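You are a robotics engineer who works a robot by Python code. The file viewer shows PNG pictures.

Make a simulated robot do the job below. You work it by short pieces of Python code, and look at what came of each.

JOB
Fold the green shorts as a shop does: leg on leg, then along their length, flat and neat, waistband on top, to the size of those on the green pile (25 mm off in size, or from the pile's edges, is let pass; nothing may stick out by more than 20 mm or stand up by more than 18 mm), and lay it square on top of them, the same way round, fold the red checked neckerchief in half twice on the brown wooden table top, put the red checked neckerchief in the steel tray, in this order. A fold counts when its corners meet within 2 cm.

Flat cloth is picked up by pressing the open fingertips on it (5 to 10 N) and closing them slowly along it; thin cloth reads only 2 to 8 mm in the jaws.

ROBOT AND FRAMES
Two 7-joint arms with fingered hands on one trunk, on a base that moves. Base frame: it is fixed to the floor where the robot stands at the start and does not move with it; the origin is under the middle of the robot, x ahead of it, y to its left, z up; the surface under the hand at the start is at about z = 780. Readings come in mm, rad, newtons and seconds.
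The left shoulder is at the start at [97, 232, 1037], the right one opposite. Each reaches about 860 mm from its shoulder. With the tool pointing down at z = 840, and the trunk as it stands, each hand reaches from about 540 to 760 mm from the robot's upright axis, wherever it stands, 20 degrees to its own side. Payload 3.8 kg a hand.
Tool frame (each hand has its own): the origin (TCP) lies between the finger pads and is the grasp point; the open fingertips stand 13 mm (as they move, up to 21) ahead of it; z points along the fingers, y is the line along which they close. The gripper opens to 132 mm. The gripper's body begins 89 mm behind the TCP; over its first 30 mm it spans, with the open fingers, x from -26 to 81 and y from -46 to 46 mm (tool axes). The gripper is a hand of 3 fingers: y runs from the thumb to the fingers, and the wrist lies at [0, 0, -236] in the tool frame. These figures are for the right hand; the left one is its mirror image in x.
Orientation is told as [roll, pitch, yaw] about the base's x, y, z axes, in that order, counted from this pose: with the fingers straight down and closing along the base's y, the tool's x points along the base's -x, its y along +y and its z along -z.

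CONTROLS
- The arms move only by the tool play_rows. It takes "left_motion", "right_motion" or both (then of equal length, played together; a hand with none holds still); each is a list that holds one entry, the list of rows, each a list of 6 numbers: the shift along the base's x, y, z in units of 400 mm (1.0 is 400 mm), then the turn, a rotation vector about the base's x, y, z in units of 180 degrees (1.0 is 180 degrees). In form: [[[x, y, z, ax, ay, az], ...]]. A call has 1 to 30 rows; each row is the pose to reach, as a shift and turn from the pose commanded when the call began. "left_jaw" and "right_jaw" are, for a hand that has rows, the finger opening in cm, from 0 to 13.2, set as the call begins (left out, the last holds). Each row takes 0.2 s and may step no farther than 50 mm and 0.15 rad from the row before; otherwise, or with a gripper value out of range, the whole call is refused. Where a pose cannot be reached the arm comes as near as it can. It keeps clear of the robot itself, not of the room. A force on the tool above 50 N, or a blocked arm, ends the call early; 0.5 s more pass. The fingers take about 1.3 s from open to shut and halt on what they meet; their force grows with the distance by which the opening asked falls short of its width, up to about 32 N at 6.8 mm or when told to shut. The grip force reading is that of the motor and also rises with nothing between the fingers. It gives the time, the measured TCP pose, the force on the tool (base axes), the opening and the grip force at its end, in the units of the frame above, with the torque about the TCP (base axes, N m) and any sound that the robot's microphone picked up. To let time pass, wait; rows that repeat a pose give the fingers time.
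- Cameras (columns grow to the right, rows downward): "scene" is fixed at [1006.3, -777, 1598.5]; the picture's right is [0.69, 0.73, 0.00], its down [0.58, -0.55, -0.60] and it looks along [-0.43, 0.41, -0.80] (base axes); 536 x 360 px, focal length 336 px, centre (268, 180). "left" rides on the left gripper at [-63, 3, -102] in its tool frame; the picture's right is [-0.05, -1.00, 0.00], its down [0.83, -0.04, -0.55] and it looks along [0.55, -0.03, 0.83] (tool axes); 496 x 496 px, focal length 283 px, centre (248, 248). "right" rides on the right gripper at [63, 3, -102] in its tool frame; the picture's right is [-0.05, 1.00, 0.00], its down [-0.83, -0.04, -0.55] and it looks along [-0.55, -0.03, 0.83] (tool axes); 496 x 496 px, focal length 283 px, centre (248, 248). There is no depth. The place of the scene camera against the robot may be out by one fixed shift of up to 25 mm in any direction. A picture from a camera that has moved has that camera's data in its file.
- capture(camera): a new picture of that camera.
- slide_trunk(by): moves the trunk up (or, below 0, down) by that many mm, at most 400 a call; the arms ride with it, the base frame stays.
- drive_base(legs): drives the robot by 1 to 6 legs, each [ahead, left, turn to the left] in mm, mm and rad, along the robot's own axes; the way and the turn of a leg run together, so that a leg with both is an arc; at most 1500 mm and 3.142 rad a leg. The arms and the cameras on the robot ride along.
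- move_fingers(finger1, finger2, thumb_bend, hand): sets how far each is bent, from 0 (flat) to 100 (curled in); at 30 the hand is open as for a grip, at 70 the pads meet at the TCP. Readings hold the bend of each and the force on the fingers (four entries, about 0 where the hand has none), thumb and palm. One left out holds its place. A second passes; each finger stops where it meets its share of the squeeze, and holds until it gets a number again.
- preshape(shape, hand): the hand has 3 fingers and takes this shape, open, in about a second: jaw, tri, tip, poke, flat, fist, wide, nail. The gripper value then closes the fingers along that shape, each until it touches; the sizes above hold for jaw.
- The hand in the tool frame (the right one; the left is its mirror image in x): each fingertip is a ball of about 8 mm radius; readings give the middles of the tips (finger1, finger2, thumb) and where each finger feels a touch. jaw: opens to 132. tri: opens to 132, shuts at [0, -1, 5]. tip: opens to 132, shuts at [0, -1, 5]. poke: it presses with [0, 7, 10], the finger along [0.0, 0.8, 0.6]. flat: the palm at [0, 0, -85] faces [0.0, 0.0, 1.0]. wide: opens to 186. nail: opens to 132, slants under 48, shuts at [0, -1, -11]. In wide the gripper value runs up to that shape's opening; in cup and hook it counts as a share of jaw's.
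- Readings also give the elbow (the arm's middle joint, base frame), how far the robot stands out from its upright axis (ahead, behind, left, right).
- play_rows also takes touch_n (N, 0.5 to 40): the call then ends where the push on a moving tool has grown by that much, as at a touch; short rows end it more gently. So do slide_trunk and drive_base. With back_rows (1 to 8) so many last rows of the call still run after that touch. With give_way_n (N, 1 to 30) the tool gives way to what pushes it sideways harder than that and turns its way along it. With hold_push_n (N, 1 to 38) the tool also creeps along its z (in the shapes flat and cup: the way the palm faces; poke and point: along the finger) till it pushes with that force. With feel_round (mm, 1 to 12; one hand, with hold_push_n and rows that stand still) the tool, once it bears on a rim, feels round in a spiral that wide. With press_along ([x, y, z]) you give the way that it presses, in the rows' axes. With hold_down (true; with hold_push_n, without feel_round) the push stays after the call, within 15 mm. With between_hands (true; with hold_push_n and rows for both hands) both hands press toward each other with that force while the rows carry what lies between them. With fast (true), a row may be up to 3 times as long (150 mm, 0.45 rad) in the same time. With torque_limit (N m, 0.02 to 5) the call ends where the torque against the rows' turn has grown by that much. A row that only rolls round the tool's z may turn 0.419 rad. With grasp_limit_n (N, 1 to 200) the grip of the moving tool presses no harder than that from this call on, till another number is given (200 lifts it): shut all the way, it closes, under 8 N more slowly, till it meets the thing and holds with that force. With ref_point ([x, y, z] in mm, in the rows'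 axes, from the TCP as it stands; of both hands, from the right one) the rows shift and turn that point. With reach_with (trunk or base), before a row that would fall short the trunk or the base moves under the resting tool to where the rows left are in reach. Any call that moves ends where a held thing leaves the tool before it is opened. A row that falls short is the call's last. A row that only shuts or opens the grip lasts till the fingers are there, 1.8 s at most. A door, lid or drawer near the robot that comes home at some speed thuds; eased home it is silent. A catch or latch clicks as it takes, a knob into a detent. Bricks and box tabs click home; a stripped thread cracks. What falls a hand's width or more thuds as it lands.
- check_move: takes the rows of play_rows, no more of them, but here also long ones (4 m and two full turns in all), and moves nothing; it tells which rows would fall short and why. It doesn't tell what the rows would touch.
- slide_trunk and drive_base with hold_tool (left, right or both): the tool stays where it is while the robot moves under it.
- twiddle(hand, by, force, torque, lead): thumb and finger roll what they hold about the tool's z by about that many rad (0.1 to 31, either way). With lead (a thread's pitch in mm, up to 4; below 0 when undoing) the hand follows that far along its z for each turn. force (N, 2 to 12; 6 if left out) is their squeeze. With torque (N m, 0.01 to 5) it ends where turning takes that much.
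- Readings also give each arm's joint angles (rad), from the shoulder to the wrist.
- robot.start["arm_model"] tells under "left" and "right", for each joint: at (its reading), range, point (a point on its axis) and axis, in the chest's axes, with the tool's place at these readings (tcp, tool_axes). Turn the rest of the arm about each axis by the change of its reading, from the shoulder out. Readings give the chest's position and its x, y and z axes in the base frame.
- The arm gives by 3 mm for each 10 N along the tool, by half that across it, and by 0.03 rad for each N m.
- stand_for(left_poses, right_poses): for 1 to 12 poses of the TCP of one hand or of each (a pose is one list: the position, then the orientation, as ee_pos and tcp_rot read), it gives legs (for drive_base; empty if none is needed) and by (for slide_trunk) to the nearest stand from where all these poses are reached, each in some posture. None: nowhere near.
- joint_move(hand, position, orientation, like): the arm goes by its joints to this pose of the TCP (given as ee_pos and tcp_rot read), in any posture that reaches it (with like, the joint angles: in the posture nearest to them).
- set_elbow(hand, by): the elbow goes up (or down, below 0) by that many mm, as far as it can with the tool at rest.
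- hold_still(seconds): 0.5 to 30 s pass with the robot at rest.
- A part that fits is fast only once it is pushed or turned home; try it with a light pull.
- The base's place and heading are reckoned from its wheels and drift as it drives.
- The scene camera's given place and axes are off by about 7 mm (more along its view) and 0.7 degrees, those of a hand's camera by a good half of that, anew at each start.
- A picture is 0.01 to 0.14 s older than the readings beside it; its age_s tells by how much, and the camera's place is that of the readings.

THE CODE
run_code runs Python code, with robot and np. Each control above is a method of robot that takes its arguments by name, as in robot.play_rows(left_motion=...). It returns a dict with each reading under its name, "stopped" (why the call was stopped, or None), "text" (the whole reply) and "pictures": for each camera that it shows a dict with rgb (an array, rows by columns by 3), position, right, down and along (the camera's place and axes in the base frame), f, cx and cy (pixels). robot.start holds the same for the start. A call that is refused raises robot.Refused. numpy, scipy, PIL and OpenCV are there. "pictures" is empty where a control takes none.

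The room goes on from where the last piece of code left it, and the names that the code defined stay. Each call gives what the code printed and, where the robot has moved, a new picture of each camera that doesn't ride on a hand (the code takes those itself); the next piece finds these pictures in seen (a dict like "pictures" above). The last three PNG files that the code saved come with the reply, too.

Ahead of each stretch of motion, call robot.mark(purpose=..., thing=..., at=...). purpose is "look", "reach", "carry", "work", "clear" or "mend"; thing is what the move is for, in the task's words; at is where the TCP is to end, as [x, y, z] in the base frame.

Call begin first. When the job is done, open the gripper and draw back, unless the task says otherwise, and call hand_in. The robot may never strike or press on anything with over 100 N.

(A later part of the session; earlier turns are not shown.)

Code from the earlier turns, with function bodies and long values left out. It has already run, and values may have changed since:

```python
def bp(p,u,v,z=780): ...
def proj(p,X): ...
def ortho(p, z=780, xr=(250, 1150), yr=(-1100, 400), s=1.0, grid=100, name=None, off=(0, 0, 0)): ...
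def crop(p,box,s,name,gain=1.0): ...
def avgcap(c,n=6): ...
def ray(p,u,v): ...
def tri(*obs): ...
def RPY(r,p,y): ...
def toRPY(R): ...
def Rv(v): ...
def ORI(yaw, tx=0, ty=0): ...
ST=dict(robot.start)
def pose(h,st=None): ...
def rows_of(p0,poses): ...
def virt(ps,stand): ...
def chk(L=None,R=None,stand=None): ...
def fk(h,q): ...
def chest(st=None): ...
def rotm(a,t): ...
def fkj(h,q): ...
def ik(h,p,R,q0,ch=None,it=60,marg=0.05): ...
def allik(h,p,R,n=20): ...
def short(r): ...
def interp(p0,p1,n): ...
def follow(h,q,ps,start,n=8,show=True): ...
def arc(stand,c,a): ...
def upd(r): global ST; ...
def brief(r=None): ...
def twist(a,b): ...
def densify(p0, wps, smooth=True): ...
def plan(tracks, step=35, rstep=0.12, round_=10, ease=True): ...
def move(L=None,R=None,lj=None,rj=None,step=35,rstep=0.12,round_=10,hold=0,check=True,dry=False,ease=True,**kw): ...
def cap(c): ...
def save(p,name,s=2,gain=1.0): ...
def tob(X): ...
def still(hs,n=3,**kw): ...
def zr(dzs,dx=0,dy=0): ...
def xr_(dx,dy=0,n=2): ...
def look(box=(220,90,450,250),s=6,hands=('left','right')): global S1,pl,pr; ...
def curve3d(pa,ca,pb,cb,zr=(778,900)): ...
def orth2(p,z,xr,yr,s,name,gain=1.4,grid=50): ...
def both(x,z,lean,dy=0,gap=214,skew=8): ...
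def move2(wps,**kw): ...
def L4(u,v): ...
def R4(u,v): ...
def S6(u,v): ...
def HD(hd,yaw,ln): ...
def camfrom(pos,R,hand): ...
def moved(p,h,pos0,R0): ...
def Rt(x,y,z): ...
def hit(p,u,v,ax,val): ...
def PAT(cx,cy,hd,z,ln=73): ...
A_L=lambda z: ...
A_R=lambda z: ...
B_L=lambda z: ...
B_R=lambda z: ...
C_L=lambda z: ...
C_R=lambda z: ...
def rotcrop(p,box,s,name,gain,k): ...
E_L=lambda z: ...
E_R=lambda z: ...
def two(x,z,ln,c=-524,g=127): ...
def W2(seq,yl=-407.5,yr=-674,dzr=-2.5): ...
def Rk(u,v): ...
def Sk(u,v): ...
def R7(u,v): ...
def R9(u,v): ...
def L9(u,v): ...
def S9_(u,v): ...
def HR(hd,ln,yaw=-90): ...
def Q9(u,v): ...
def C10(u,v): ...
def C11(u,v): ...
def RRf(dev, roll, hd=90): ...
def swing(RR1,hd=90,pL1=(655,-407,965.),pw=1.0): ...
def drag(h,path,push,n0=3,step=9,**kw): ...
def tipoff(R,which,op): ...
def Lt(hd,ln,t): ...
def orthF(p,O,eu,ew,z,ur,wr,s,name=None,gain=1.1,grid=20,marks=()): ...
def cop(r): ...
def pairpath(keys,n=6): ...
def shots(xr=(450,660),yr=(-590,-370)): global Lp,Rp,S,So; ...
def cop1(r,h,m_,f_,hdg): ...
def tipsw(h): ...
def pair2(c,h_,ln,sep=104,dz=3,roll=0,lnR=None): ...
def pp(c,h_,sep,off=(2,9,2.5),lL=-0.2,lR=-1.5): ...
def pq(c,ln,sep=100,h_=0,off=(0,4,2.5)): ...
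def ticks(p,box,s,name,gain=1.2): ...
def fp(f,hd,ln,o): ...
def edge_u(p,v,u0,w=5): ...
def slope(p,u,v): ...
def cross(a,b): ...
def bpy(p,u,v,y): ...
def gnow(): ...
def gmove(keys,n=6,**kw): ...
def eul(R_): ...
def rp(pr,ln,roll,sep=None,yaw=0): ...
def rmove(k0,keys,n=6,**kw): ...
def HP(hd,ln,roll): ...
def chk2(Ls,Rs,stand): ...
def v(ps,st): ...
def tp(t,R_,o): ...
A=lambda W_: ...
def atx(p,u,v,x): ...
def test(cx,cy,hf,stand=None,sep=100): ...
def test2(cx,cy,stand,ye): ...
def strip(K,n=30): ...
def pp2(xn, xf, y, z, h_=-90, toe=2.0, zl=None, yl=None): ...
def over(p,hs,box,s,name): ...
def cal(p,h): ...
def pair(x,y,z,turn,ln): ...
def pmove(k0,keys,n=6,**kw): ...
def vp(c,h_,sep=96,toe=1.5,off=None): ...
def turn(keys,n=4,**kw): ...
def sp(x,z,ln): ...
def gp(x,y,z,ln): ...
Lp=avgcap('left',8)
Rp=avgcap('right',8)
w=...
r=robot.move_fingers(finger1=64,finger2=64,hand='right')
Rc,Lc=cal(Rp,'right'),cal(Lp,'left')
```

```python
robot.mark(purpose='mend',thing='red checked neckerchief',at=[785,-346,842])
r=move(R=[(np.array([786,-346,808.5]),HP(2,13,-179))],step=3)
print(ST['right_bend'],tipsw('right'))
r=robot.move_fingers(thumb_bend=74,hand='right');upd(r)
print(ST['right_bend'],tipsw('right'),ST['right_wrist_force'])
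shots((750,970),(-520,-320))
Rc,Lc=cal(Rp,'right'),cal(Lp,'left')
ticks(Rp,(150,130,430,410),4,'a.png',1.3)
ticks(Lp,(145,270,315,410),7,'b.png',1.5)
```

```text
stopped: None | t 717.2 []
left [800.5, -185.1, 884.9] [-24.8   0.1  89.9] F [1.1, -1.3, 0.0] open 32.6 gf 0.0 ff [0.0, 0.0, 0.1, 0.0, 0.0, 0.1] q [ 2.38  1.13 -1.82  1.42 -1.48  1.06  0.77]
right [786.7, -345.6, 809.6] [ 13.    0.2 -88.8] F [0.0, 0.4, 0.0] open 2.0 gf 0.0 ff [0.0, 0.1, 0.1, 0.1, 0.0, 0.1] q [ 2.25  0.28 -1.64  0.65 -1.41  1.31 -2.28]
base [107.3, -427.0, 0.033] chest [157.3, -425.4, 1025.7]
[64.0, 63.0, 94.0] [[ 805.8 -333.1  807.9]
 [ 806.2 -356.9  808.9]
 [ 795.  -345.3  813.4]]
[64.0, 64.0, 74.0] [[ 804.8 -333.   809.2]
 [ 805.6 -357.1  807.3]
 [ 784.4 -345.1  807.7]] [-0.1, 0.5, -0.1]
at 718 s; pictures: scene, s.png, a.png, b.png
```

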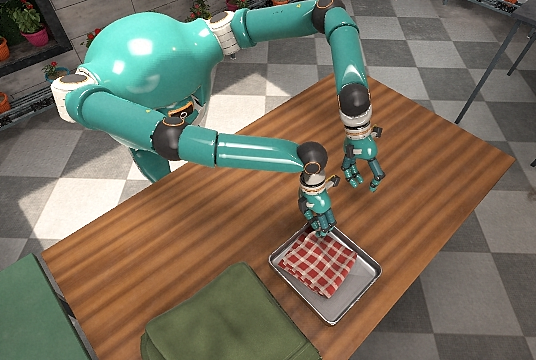

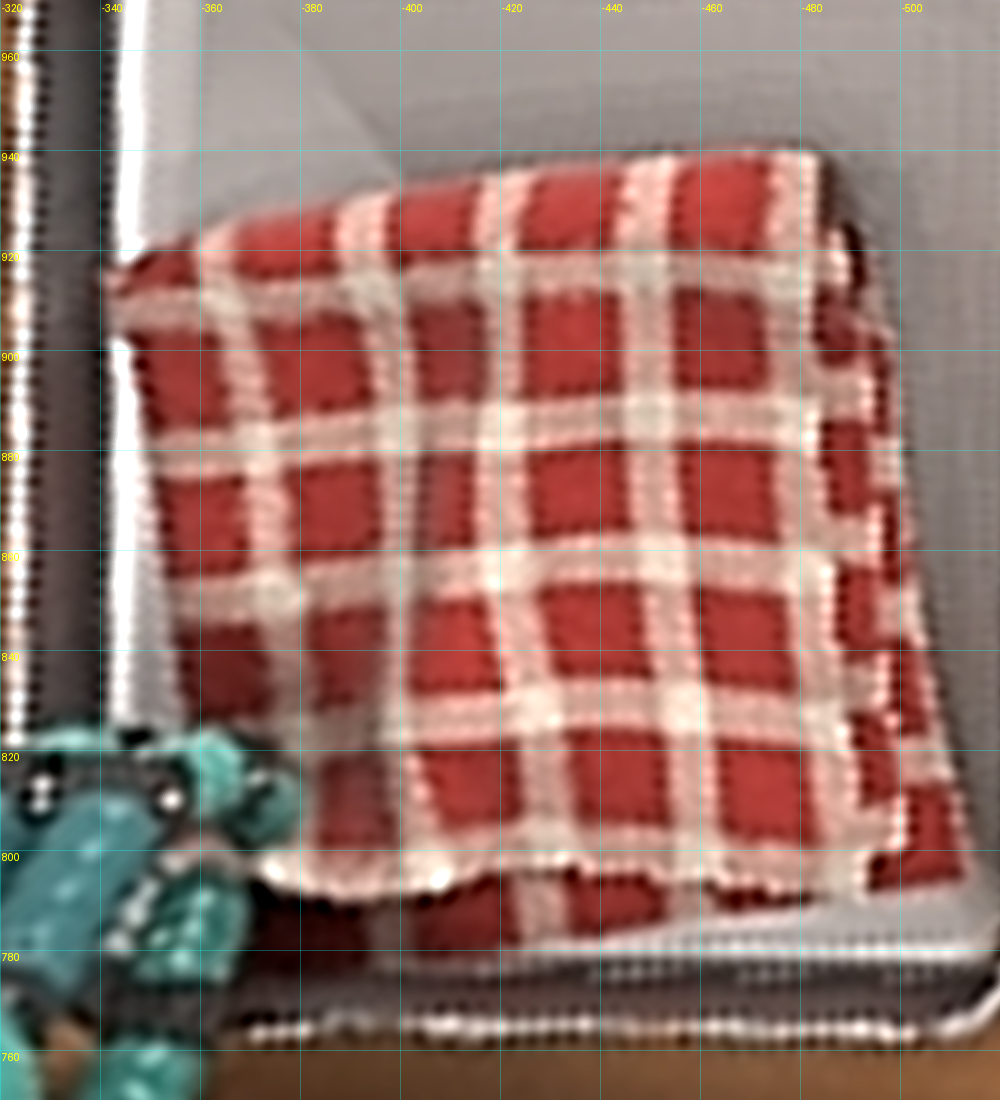

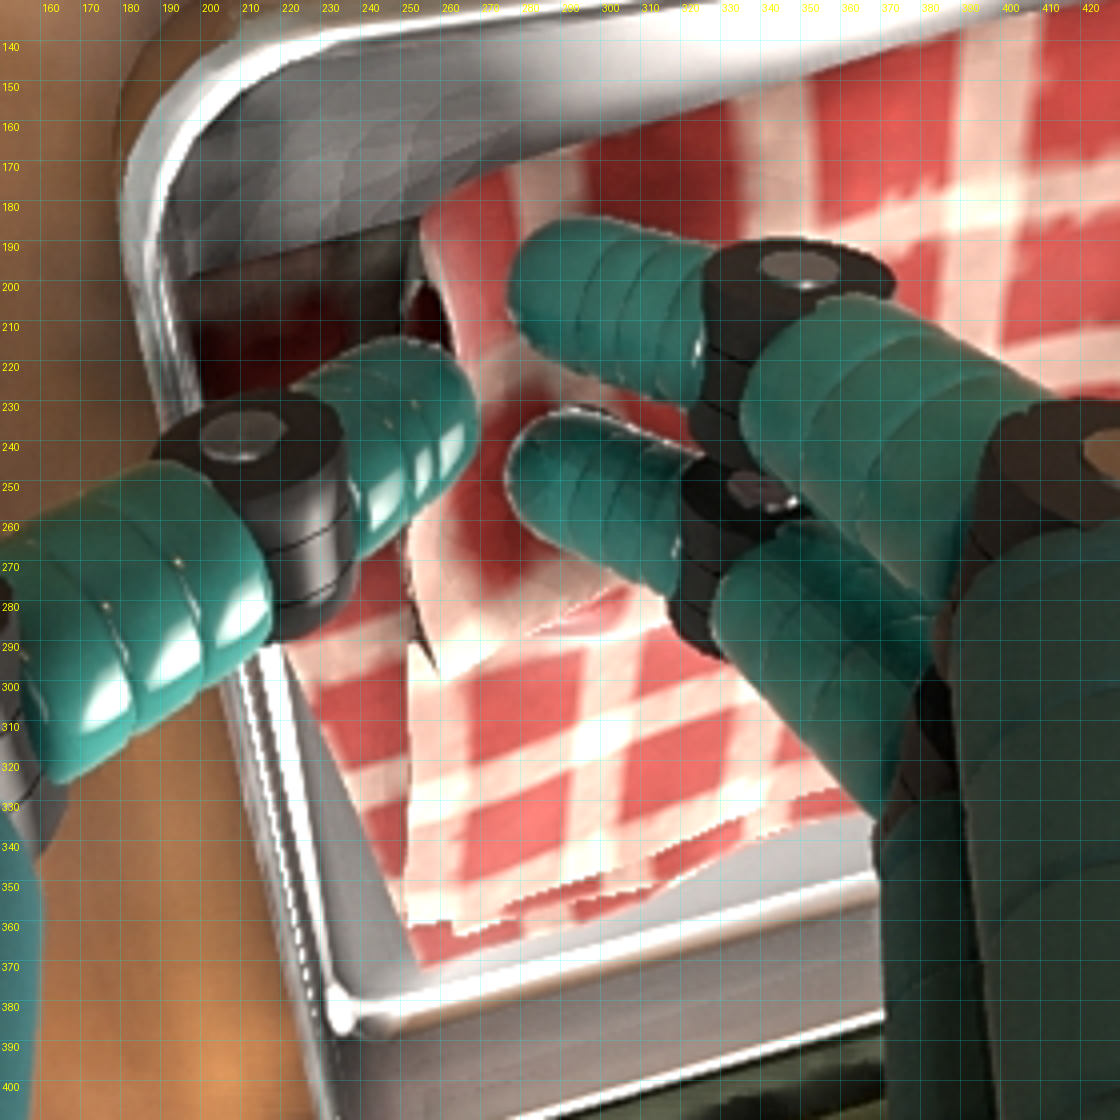

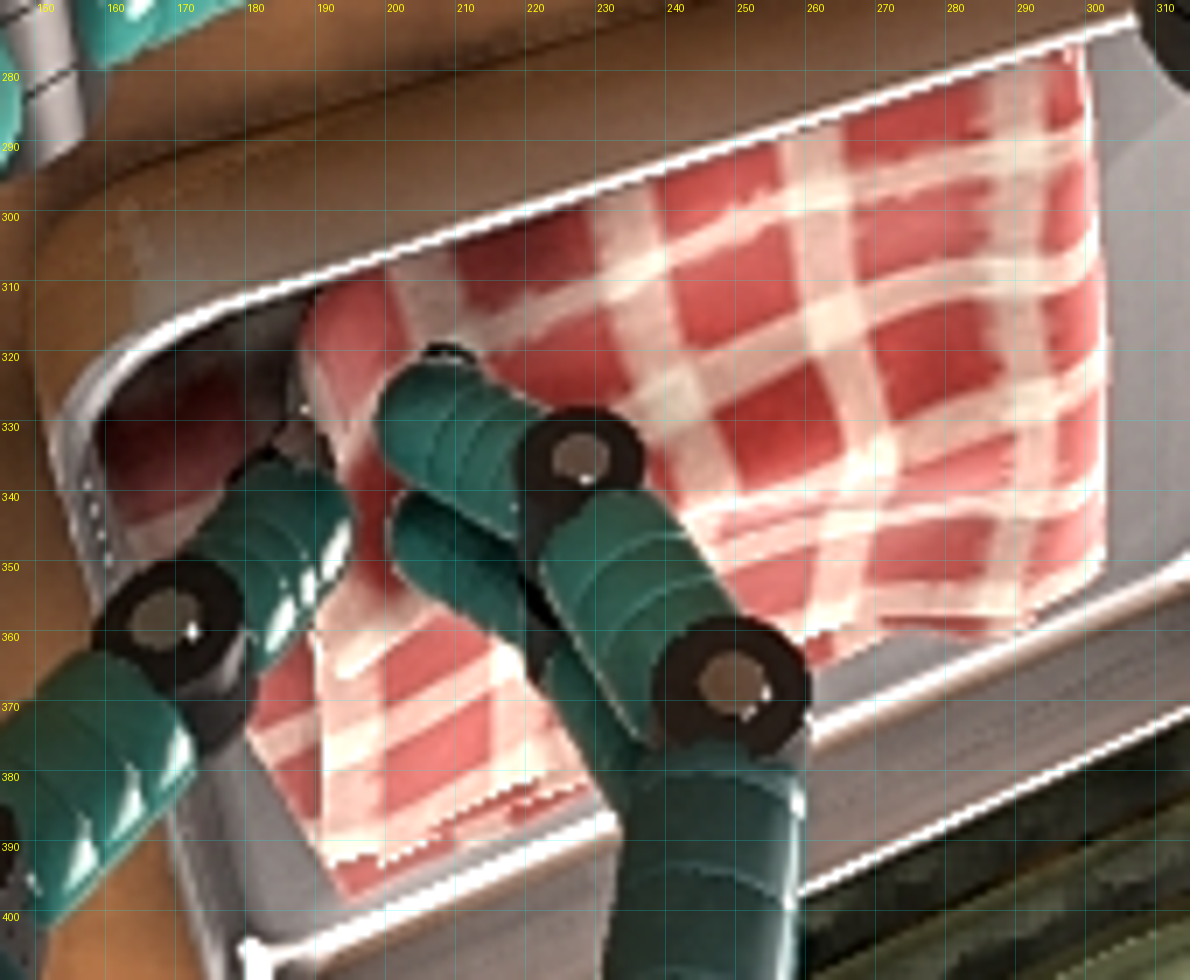

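```python
robot.mark(purpose='mend',thing='red checked neckerchief',at=[812,-440,850])
w=[(np.array([785,-346,826.]),HP(2,14,-179)),(np.array([786,-358,848.]),HP(2,15,-165)),(np.array([795,-395,862.]),HP(2,15,-130))]
r=move(R=w,step=14)
if r is not None:
    Lw=[(np.array([812,-240,885.]),HD(0.5,90,25)),(np.array([826,-300,868.]),HD(0.5,90,25)),(np.array([832,-320,858.]),HD(0.5,90,25))]
    Rw=[(np.array([804,-425,860.]),HP(2,14,-105)),(np.array([810,-440,855.]),HP(2,13,-92)),(np.array([812,-442,850.]),HP(2,13,-90))]
    r=move(L=Lw,R=Rw,lj=0.0,rj=0.0,step=25)
print(tipsw('right'),tipsw('left'))
shots((750,970),(-530,-320))
Rc,Lc=cal(Rp,'right'),cal(Lp,'left')
```

```text
stopped: None | t 720.7 []
left [800.5, -185.0, 884.8] [-24.8   0.1  89.9] F [1.2, -1.2, 0.1] open 32.6 gf 0.2 ff [0.0, 0.1, 0.1, 0.1, 0.0, 0.0] q [ 2.38  1.13 -1.82  1.42 -1.48  1.06  0.77]
right [794.2, -395.3, 861.6] [   9.7   11.2 -137. ] F [0.2, 0.5, 0.4] open 8.4 gf 0.0 ff [0.1, 0.0, 0.0, 0.0, 0.0, 0.1] q [ 2.33  0.49 -1.65  0.89 -1.4   1.33 -1.38]
base [107.3, -427.0, 0.033] chest [157.3, -425.3, 1025.7]
stopped: None | t 722.9 []
left [831.5, -319.9, 858.1] [-24.7   0.1  90.3] F [1.8, -1.0, 0.0] open 0.0 gf 12.0 ff [0.0, 0.1, 0.0, 0.0, 0.0, 0.0] q [ 2.33  0.75 -1.78  1.15 -1.49  1.09  0.9 ]
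right [811.9, -441.7, 850.2] [ 1.000e-01  1.300e+01 -1.781e+02] F [0.2, 0.9, 0.5] open 0.0 gf 12.1 ff [0.0, 0.0, 0.0, 0.0, 0.0, 0.0] q [ 2.3   0.55 -1.7   0.85 -1.33  1.31 -0.79]
base [107.3, -427.0, 0.033] chest [157.3, -425.3, 1026.1]
[[ 825.  -445.2  849.6]
 [ 801.1 -445.5  842.3]
 [ 812.7 -438.9  847.6]] [[ 831.2 -308.1  852. ]
 [ 829.5 -332.   853. ]
 [ 835.3 -319.7  856.7]]
at 724 s; pictures: scene, r.png, l.png, s.png
```

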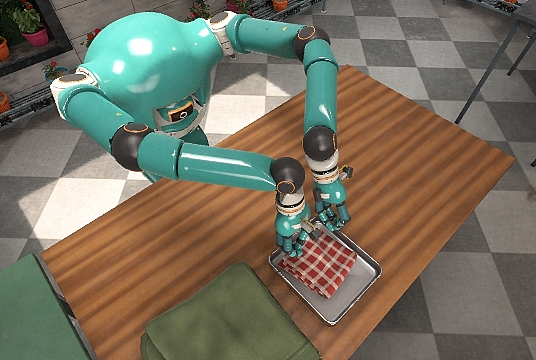

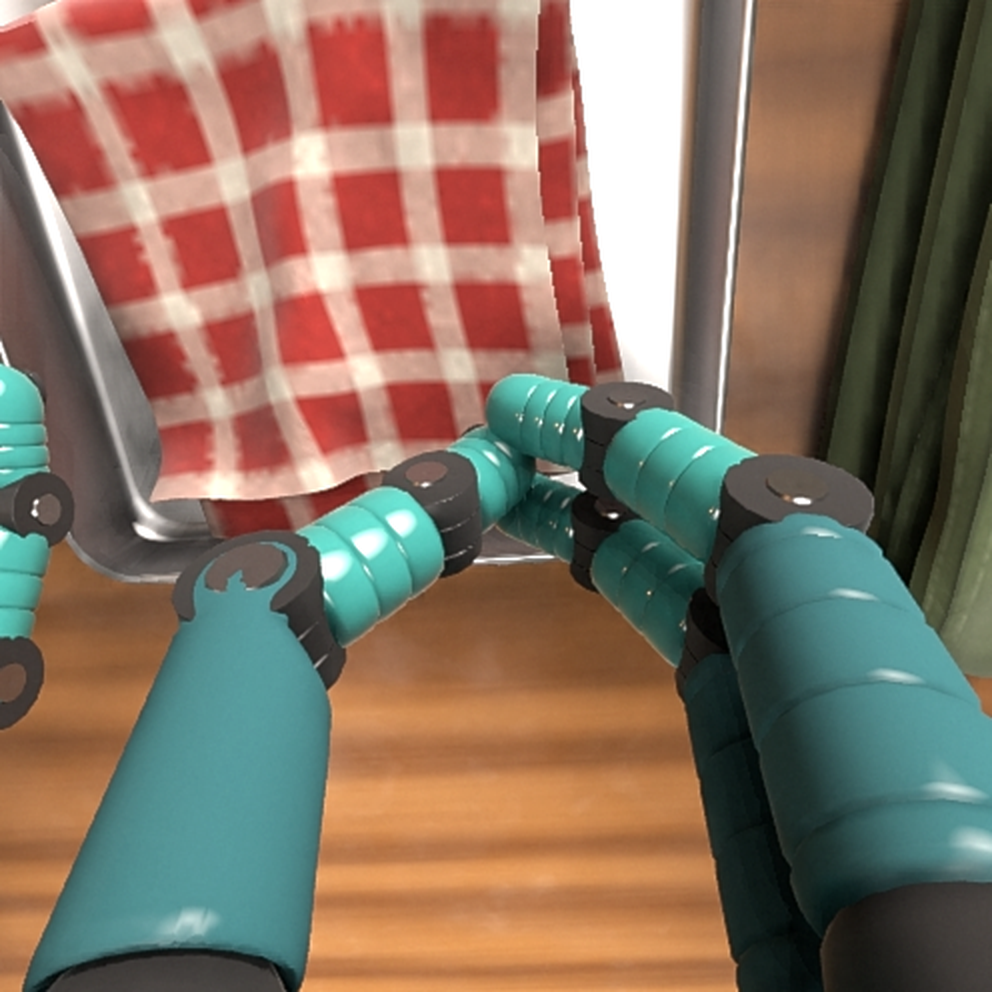

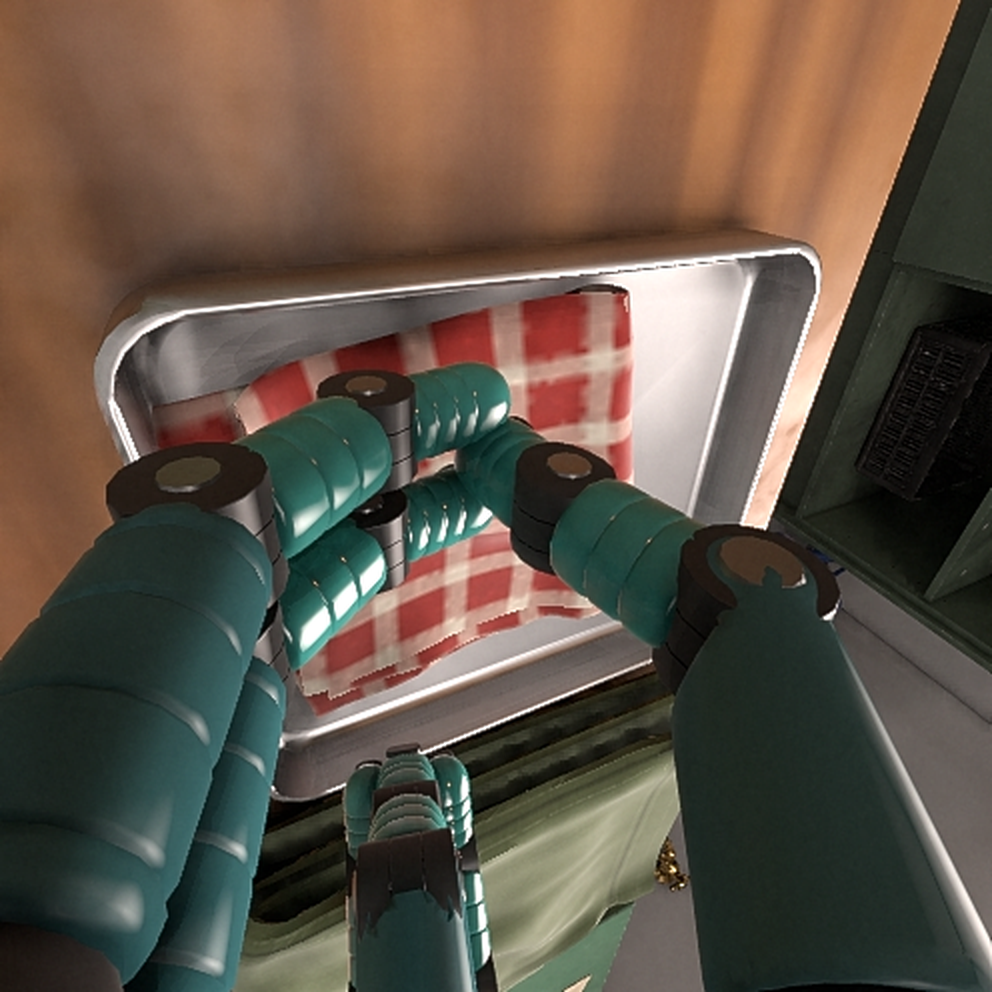

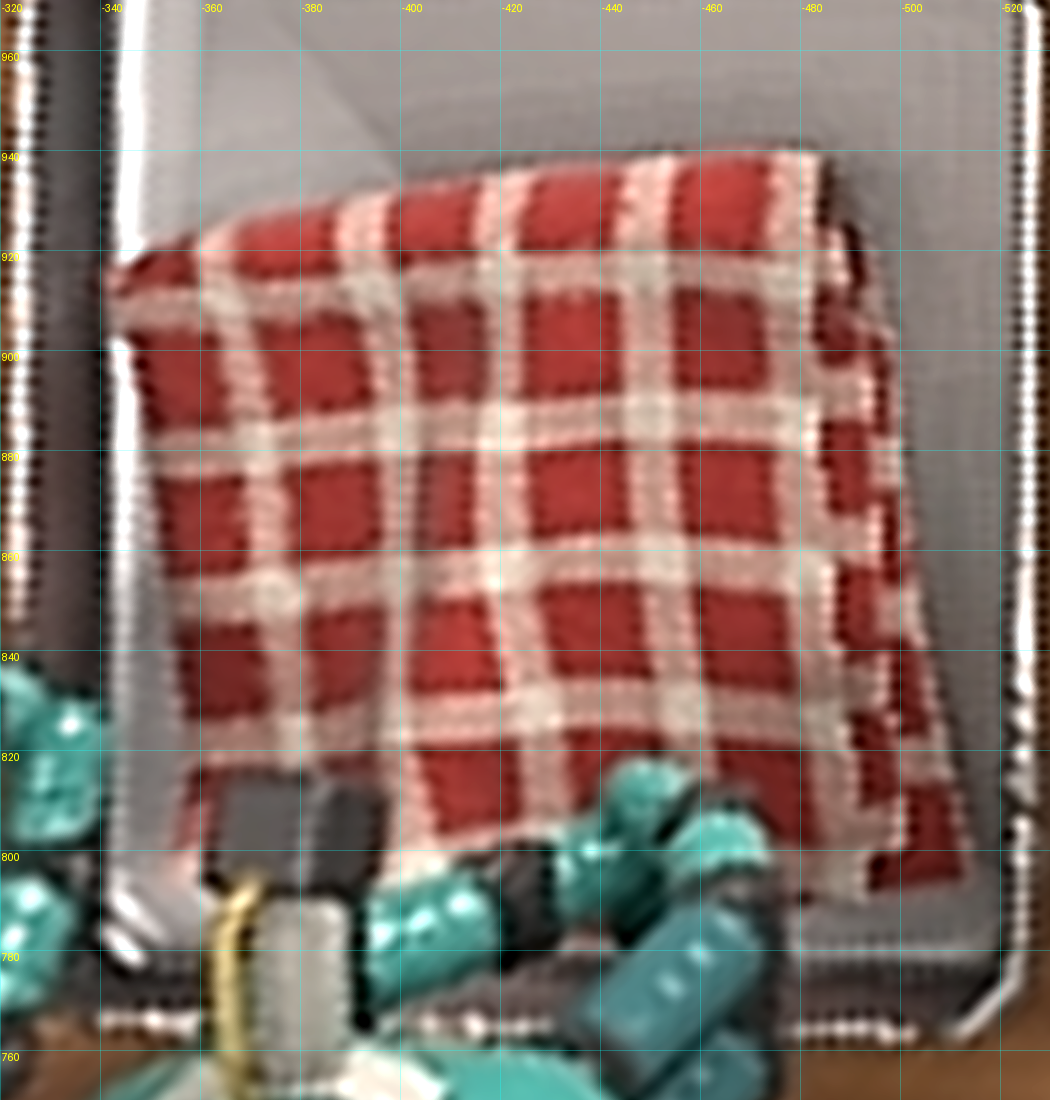

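```python
for t in tipsw('right'): print('R',t,proj(Lc,t)[0],proj(Rc,t)[0])
for t in tipsw('left'): print('L',t,proj(Rc,t)[0],proj(Lc,t)[0])
ticks(Rp,(30,120,230,300),6,'a.png',1.2)
ticks(Lp,(50,130,230,250),7,'b.png',1.3)
ticks(Lp,(130,300,250,420),8,'c.png',1.3)
```

```text
R [ 825.  -445.2  849.6] [221.57815762 379.76737592] [261.47663672 207.55947948]
R [ 801.1 -445.5  842.3] [183.4766682  383.72718469] [262.26641633 254.67140271]
R [ 812.7 -438.9  847.6] [202.81129709 378.62778316] [247.06417033 234.71248121]
L [ 831.2 -308.1  852. ] [-79.35481202 198.95203926] [244.63734243 187.67138663]
L [ 829.5 -332.   853. ] [-21.61809406 202.72687072] [238.68859694 239.45991697]
L [ 835.3 -319.7  856.7] [-67.79896885 190.18294009] [256.51426005 216.85522273]
at 724 s; pictures: a.png, b.png, c.png
```

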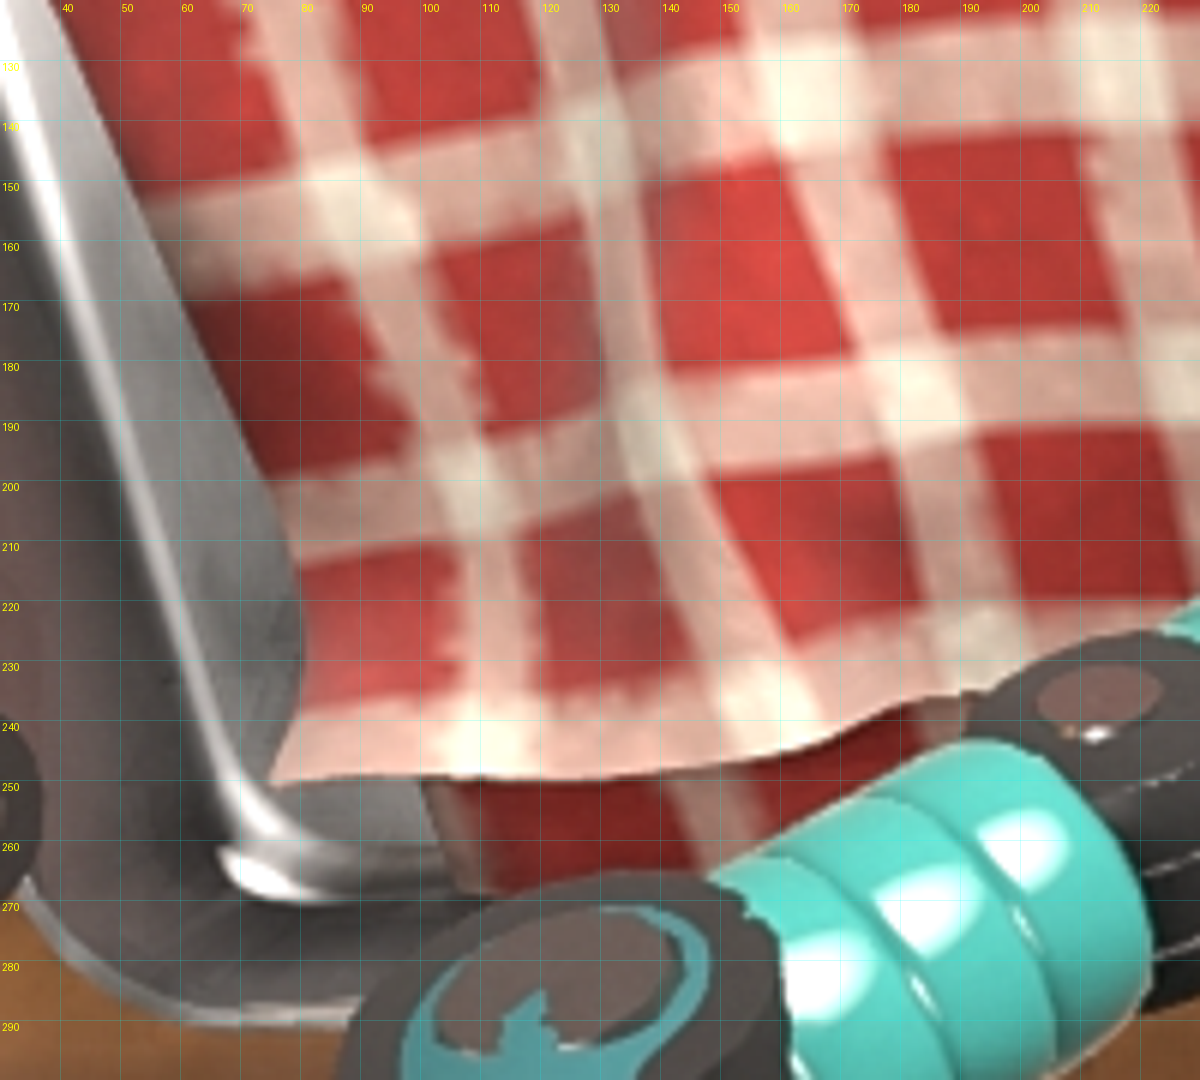

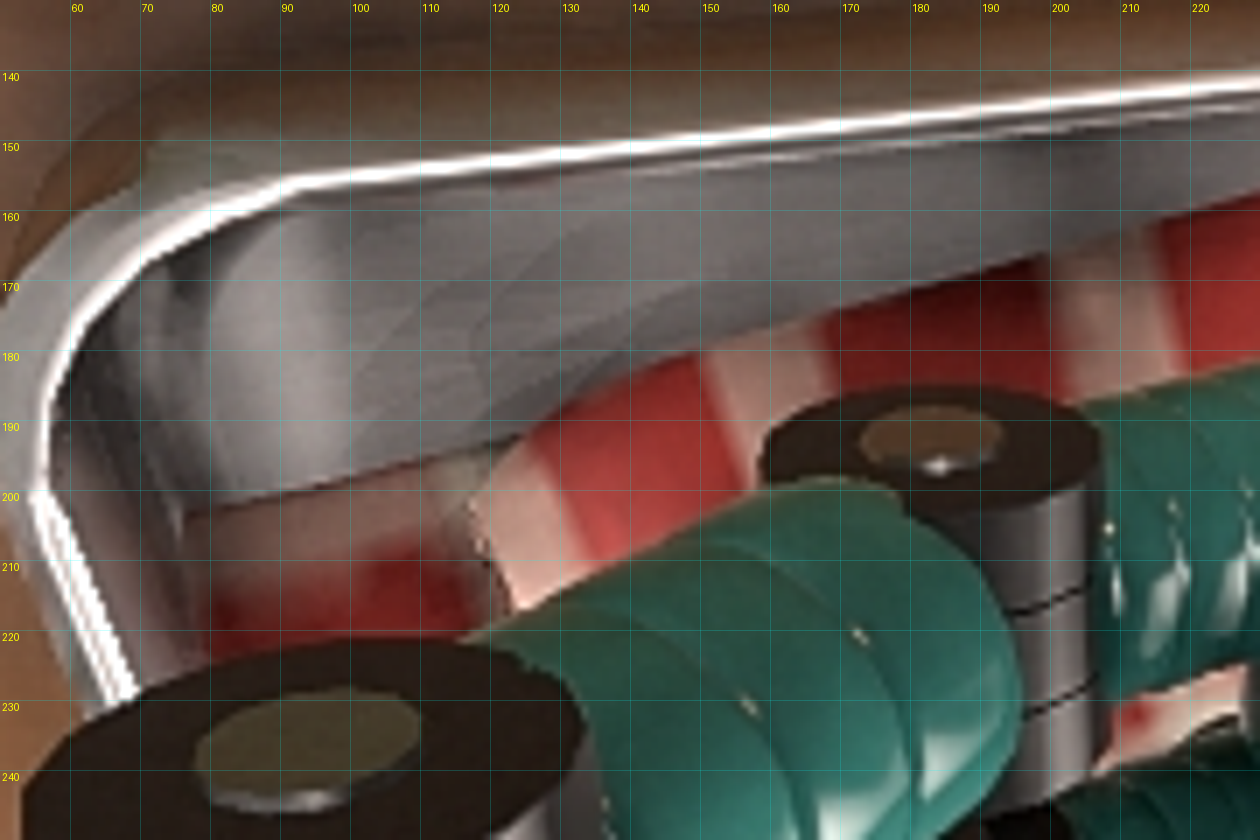

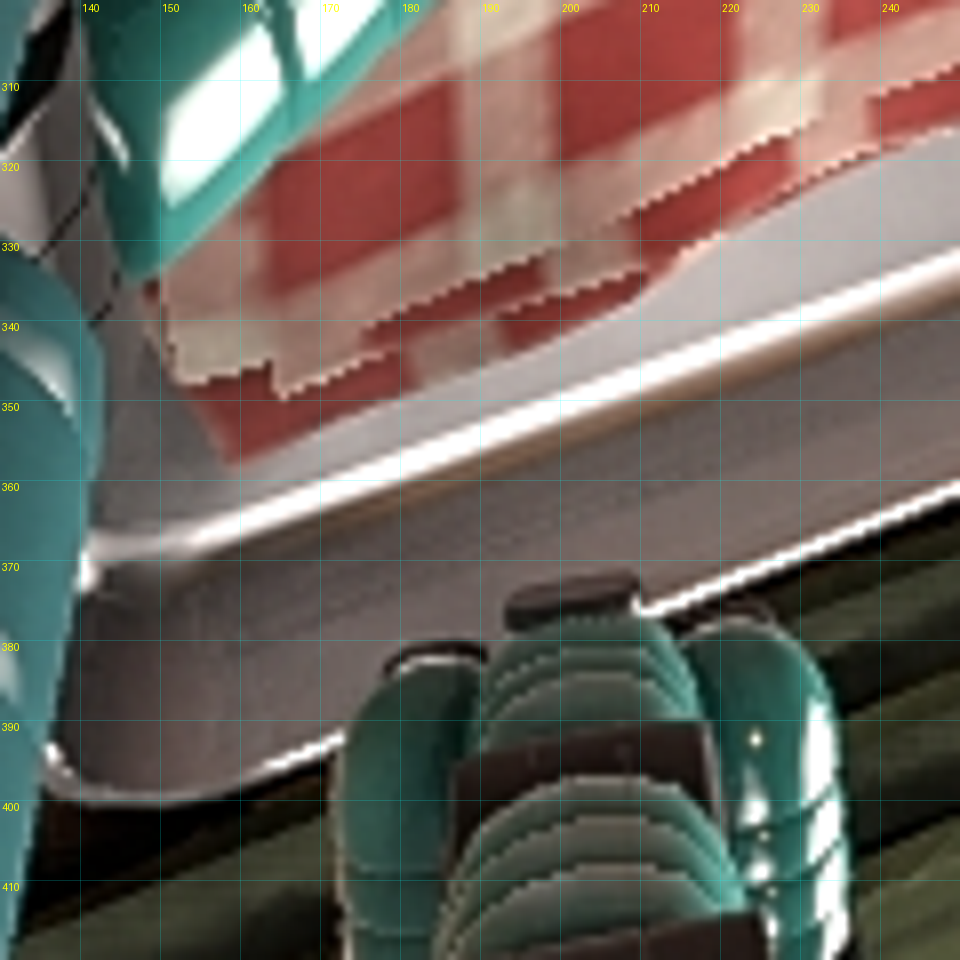

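```python
for off in [(0,0),(0.5,9)]:
  print(off)
  for k,(a,b) in {'upperD':((75,251),(116.5,201)),'lowerD':((106,269),(76.5,203.5)),'edge x1':((77,207),(158,178)),'edge x2':((57.5,162),(207,164)),'edge x3':((35,105),(253,153))}.items():
    print(k,tri((Rc,*a),(Lc,b[0]-off[0],b[1]-off[1])),bp(Rc,*a,786),bp(Lc,*b,786))
for px in [(110,202),(91,155),(135,191),(128,146),(182,184),(163,136)]: print(px,bp(Rc,*px,787),bp(Rc,*px,800))
for px in [(152.5,348.5),(165,350),(159,358)]: print(px,bp(Lc,px[0]-0.5,px[1]-9,787))
```

```text
(0, 0)
upperD (array([ 785.8, -329.7,  800.5]), [2.3, 2.3]) [ 782.45220561 -319.06753928  786.        ] [ 783.73890126 -337.18306735  786.        ]
lowerD (array([ 765.4, -336.2,  783.2]), [1.9, 1.9]) [ 768.71517288 -337.54545984  786.        ] [ 763.89641898 -335.75138489  786.        ]
edge x1 (array([ 810.3, -326.6,  783.2]), [1.9, 1.9]) [ 812.71529772 -327.69716883  786.        ] [ 808.05006147 -326.1280625   786.        ]
edge x2 (array([ 839.6, -321.1,  783.4]), [0.9, 0.9]) [ 840.57380881 -322.40543219  786.        ] [ 837.8902326  -320.44260966  786.        ]
edge x3 (array([ 871.2, -316.5,  783.5]), [1.0, 1.0]) [ 871.82811781 -317.72490891  786.        ] [ 868.84336512 -315.93644128  786.        ]
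(0.5, 9)
upperD (array([ 785.4, -326.8,  796.7]), [1.2, 1.2]) [ 782.45220561 -319.06753928  786.        ] [ 783.73890126 -337.18306735  786.        ]
lowerD (array([ 764.7, -333.4,  778.8]), [0.7, 0.7]) [ 768.71517288 -337.54545984  786.        ] [ 763.89641898 -335.75138489  786.        ]
edge x1 (array([ 810.3, -323.2,  778.5]), [0.9, 0.9]) [ 812.71529772 -327.69716883  786.        ] [ 808.05006147 -326.1280625   786.        ]
edge x2 (array([ 840.1, -317.3,  778.6]), [0.0, 0.0]) [ 840.57380881 -322.40543219  786.        ] [ 837.8902326  -320.44260966  786.        ]
edge x3 (array([ 872.4, -312.4,  778.2]), [0.3, 0.3]) [ 871.82811781 -317.72490891  786.        ] [ 868.84336512 -315.93644128  786.        ]
(110, 202) [ 815.80845862 -350.16210962  787.        ] [ 818.39902913 -357.01356403  800.        ]
(91, 155) [ 844.29611894 -344.33241948  787.        ] [ 844.79555685 -351.61180145  800.        ]
(135, 191) [ 822.47248076 -367.22359017  787.        ] [ 824.57387968 -372.82264905  800.        ]
(128, 146) [ 848.96900365 -367.46142567  787.        ] [ 849.12542913 -373.04302627  800.        ]
(182, 184) [ 826.29685632 -397.11352029  787.        ] [ 828.11752751 -400.51851316  800.        ]
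(163, 136) [ 854.09749938 -388.94917378  787.        ] [ 853.87746837 -392.95346933  800.        ]
(152.5, 348.5) [ 789.04329424 -461.53675224  787.        ]
(165, 350) [ 798.53258439 -468.2230475   787.        ]
(159, 358) [ 792.77388212 -475.98690164  787.        ]
at 724 s; pictures: none, as the robot has not moved
```

```python
robot.mark(purpose='mend',thing='red checked neckerchief',at=[819,-336,801])
r=move(L=[(np.array([822,-333,830.]),HD(3,90,18)),(np.array([819,-336,809.]),HD(3,90,15))],R=[(np.array([817,-438,830.]),HP(2,13,-90)),(np.array([819,-436,813.]),HP(2,13,-90))],step=14)
r=move(L=[(np.array([819,-336,794.]),HD(3,90,15))],step=1.2,touch_n=2.5)
print(tipsw('left'),tipsw('right'))
shots((750,970),(-530,-320))
Rc,Lc=cal(Rp,'right'),cal(Lp,'left')
```

```text
stopped: None | t 726.0 []
left [819.7, -336.4, 809.2] [-15.5  -0.1  93.1] F [1.7, -1.4, -0.2] open 0.0 gf 12.2 ff [0.1, 0.0, 0.0, 0.0, 0.1, 0.1] q [ 2.25  0.61 -1.75  0.94 -1.39  1.19  0.82]
right [819.8, -436.0, 812.7] [   0.2   13.1 -178. ] F [0.4, 0.8, 0.4] open 0.0 gf 12.4 ff [0.0, 0.1, 0.0, 0.0, 0.1, 0.0] q [ 2.24  0.49 -1.71  0.78 -1.35  1.26 -0.82]
base [107.3, -427.0, 0.033] chest [157.2, -425.3, 1026.1]
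stopped: stopped in row 13 (left hand): the force on the tool changed by as much as was asked; the commanded pose now lies on the row's line, as far along as the tool got | t 729.2 []
left [818.9, -336.2, 797.9] [-14.8  -0.1  93.1] F [-0.1, -0.3, 0.7] open 0.0 gf 12.1 ff [0.0, 0.0, 0.0, 0.0, 0.0, 0.1] q [ 2.23  0.6  -1.75  0.93 -1.39  1.18  0.82]
right [819.8, -436.1, 813.1] [ 1.000e-01  1.310e+01 -1.781e+02] F [0.3, 0.9, 0.5] open 0.0 gf 12.2 ff [0.1, 0.0, 0.0, 0.0, 0.0, 0.0] q [ 2.24  0.49 -1.71  0.78 -1.35  1.26 -0.82]
base [107.3, -427.0, 0.033] chest [157.1, -425.3, 1026.1]
[[ 818.2 -324.   792.2]
 [ 816.7 -348.4  793.2]
 [ 821.3 -336.4  795.5]] [[ 832.9 -439.6  812.5]
 [ 809.  -439.9  805.2]
 [ 820.6 -433.3  810.5]]
at 730 s; pictures: scene, r.png, l.png, s.png
```

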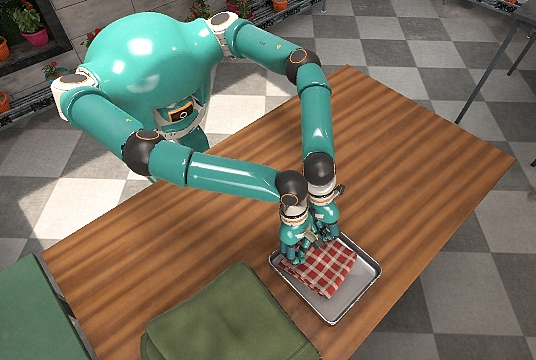

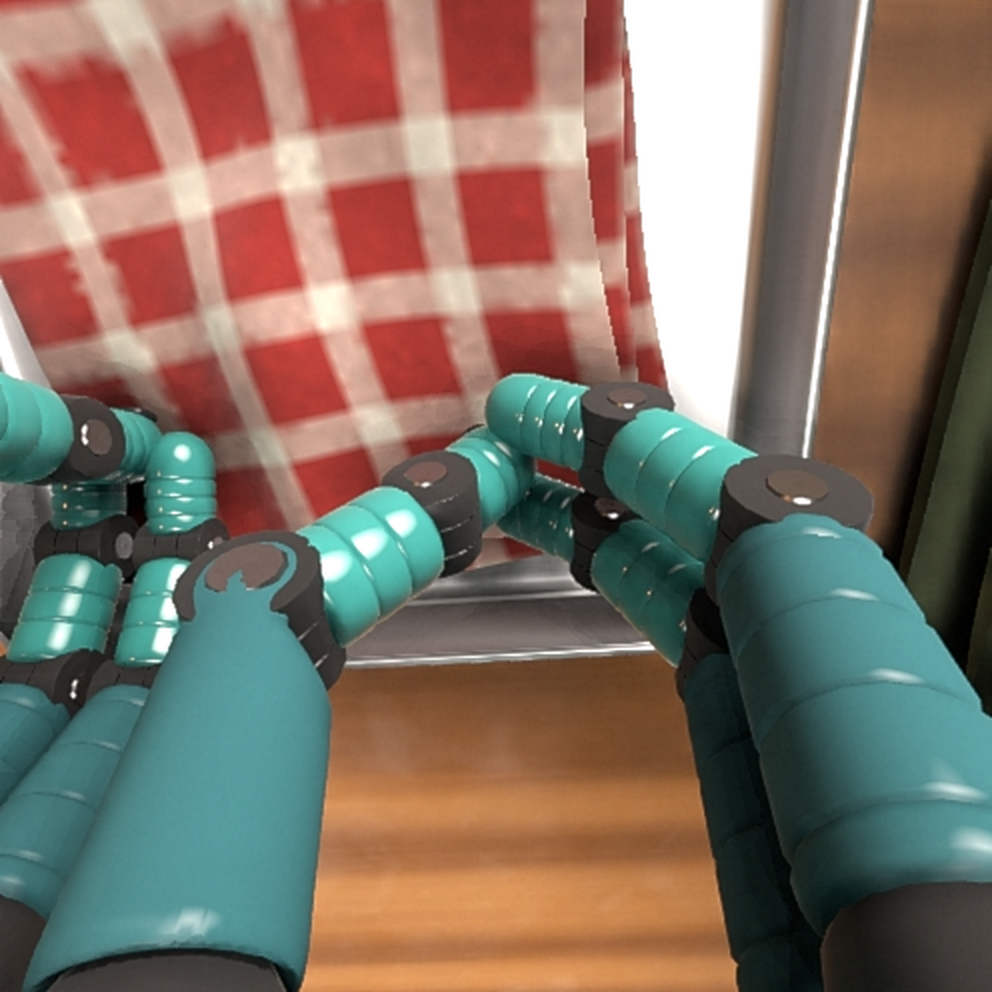

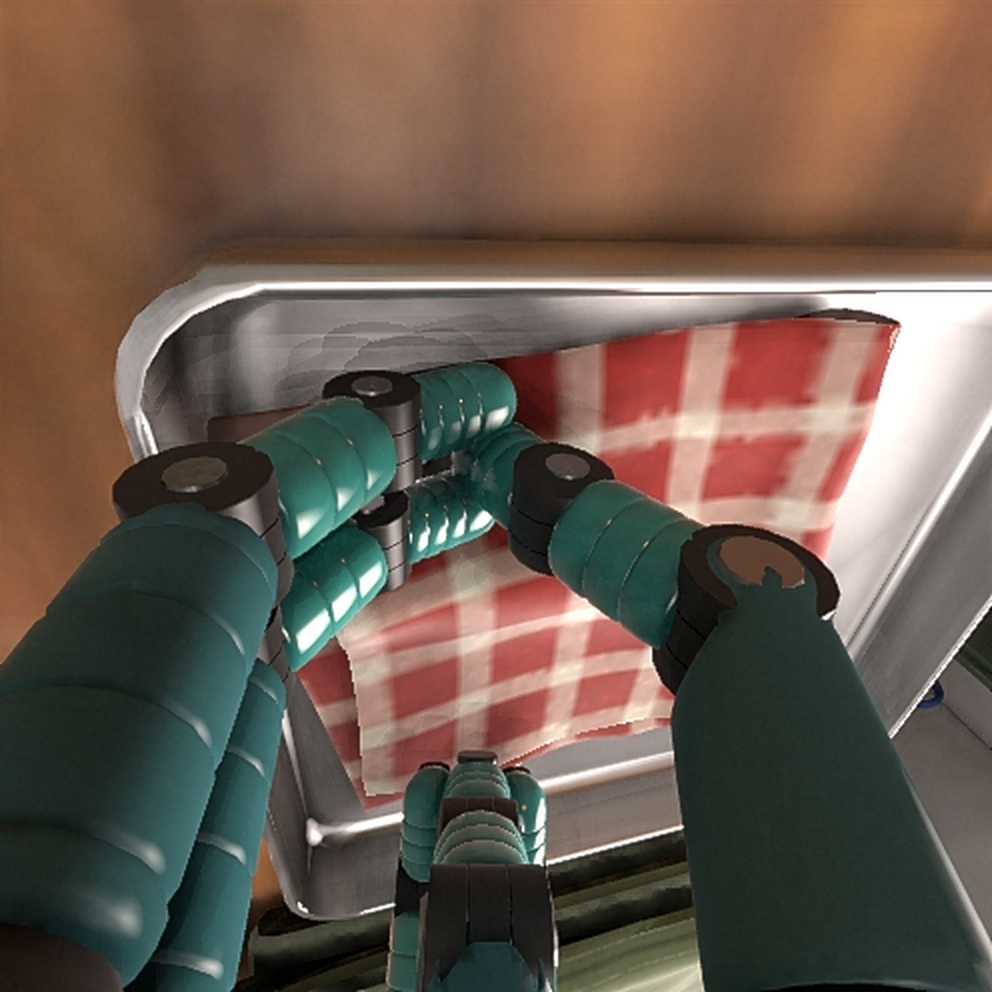

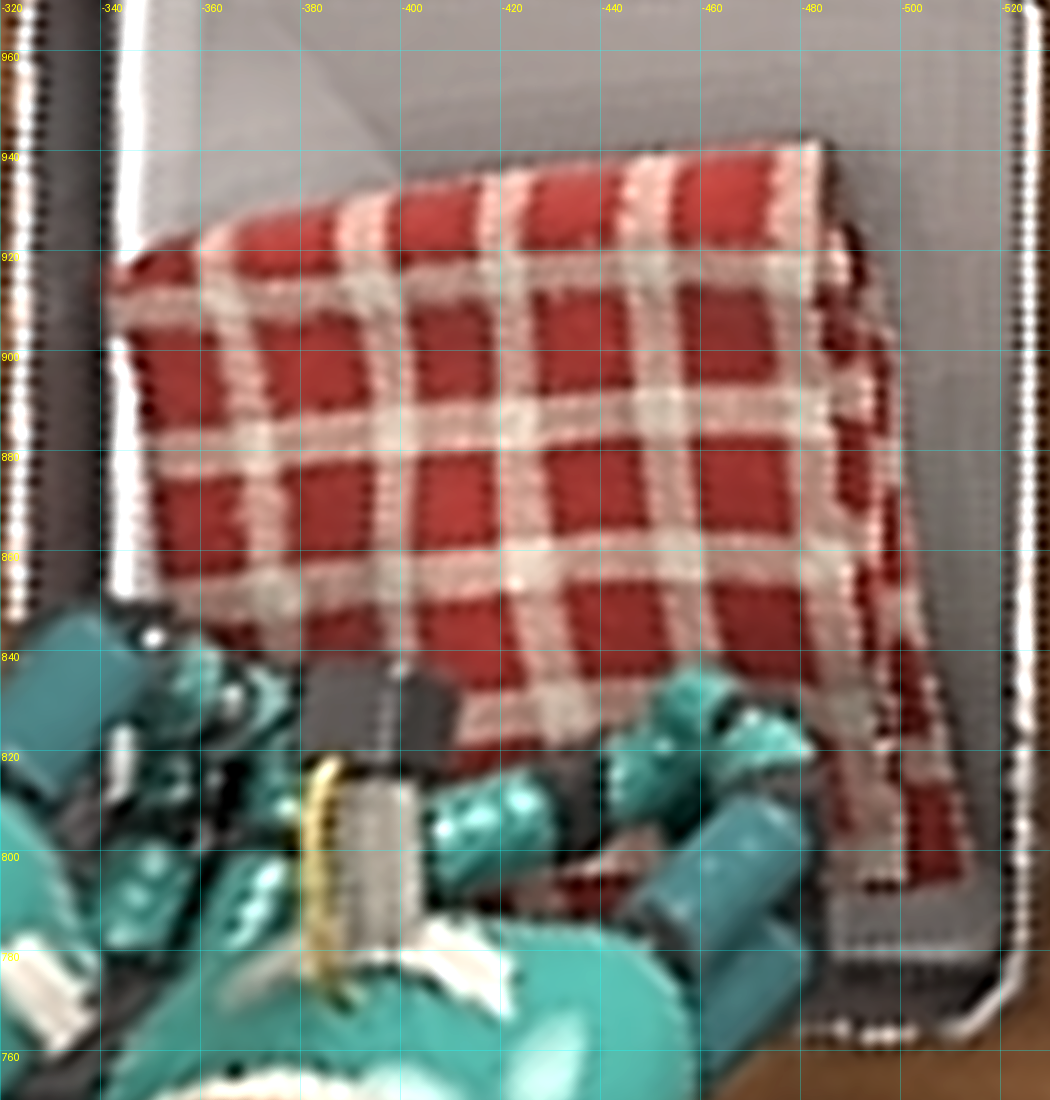

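```python
robot.mark(purpose='mend',thing='red checked neckerchief',at=[819,-446,800])
r=still(['left'],4,hold_push_n=4,hold_down=True)
r=move(R=[(np.array([819.5,-436,794.]),HP(2,13,-90))],step=1.2,touch_n=1.8)
print(tipsw('right'))
p,Rm=pose('right')
r=move(R=[(p+np.array([-0.5,-9,0.]),HP(2,13,-90))],step=1.5,hold_push_n=1.5)
print(tipsw('left'),tipsw('right'))
shots((750,970),(-530,-320))
Rc,Lc=cal(Rp,'right'),cal(Lp,'left')
```

```text
stopped: None | t 731.6 []
left [819.3, -335.5, 797.4] [-14.9   0.   93.1] F [-0.4, -0.4, 3.5] open 0.0 gf 12.3 ff [0.0, 0.0, 0.0, 0.0, 0.1, 0.0] q [ 2.22  0.6  -1.75  0.92 -1.39  1.18  0.82]
right [819.5, -436.3, 813.4] [ 1.000e-01  1.310e+01 -1.781e+02] F [0.4, 0.9, 0.4] open 0.0 gf 11.9 ff [0.1, 0.0, 0.0, 0.0, 0.1, 0.0] q [ 2.24  0.49 -1.71  0.78 -1.35  1.26 -0.82]
base [107.2, -427.0, 0.033] chest [156.9, -425.3, 1026.1]
stopped: stopped in row 16 (right hand): the force on the tool changed by as much as was asked; the commanded pose now lies on the row's line, as far along as the tool got | t 735.5 []
left [819.4, -335.4, 797.4] [-14.9   0.   93.1] F [-0.2, -0.1, 3.2] open 0.0 gf 11.9 ff [0.0, 0.0, 0.1, 0.0, 0.0, 0.1] q [ 2.22  0.6  -1.75  0.92 -1.39  1.18  0.82]
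right [819.7, -436.0, 798.1] [   0.2   13.1 -178.1] F [0.0, -0.2, 0.9] open 0.0 gf 12.2 ff [0.0, 0.0, 0.1, 0.1, 0.0, 0.0] q [ 2.22  0.48 -1.72  0.78 -1.36  1.24 -0.81]
base [107.3, -427.0, 0.033] chest [156.9, -425.3, 1026.1]
[[ 832.8 -439.5  797.5]
 [ 809.7 -439.9  790.5]
 [ 820.5 -433.2  795.5]]
stopped: None | t 737.5 []
left [819.4, -335.6, 797.4] [-14.9   0.   93.1] F [-0.3, -0.2, 3.5] open 0.0 gf 11.9 ff [0.0, 0.0, 0.0, 0.0, 0.0, 0.0] q [ 2.22  0.6  -1.75  0.92 -1.39  1.18  0.82]
right [818.8, -445.0, 798.2] [-1.000e-01  1.290e+01 -1.778e+02] F [0.0, 0.4, 0.8] open 0.0 gf 11.9 ff [0.1, 0.0, 0.1, 0.0, 0.0, 0.0] q [ 2.22  0.52 -1.71  0.81 -1.36  1.23 -0.82]
base [107.3, -427.0, 0.033] chest [156.9, -425.3, 1026.1]
[[ 818.7 -323.4  791.7]
 [ 818.3 -347.8  793.3]
 [ 821.8 -335.8  795. ]] [[ 831.9 -448.4  797.6]
 [ 807.9 -448.5  790.7]
 [ 819.6 -442.2  795.6]]
at 739 s; pictures: scene, r.png, l.png, s.png
```

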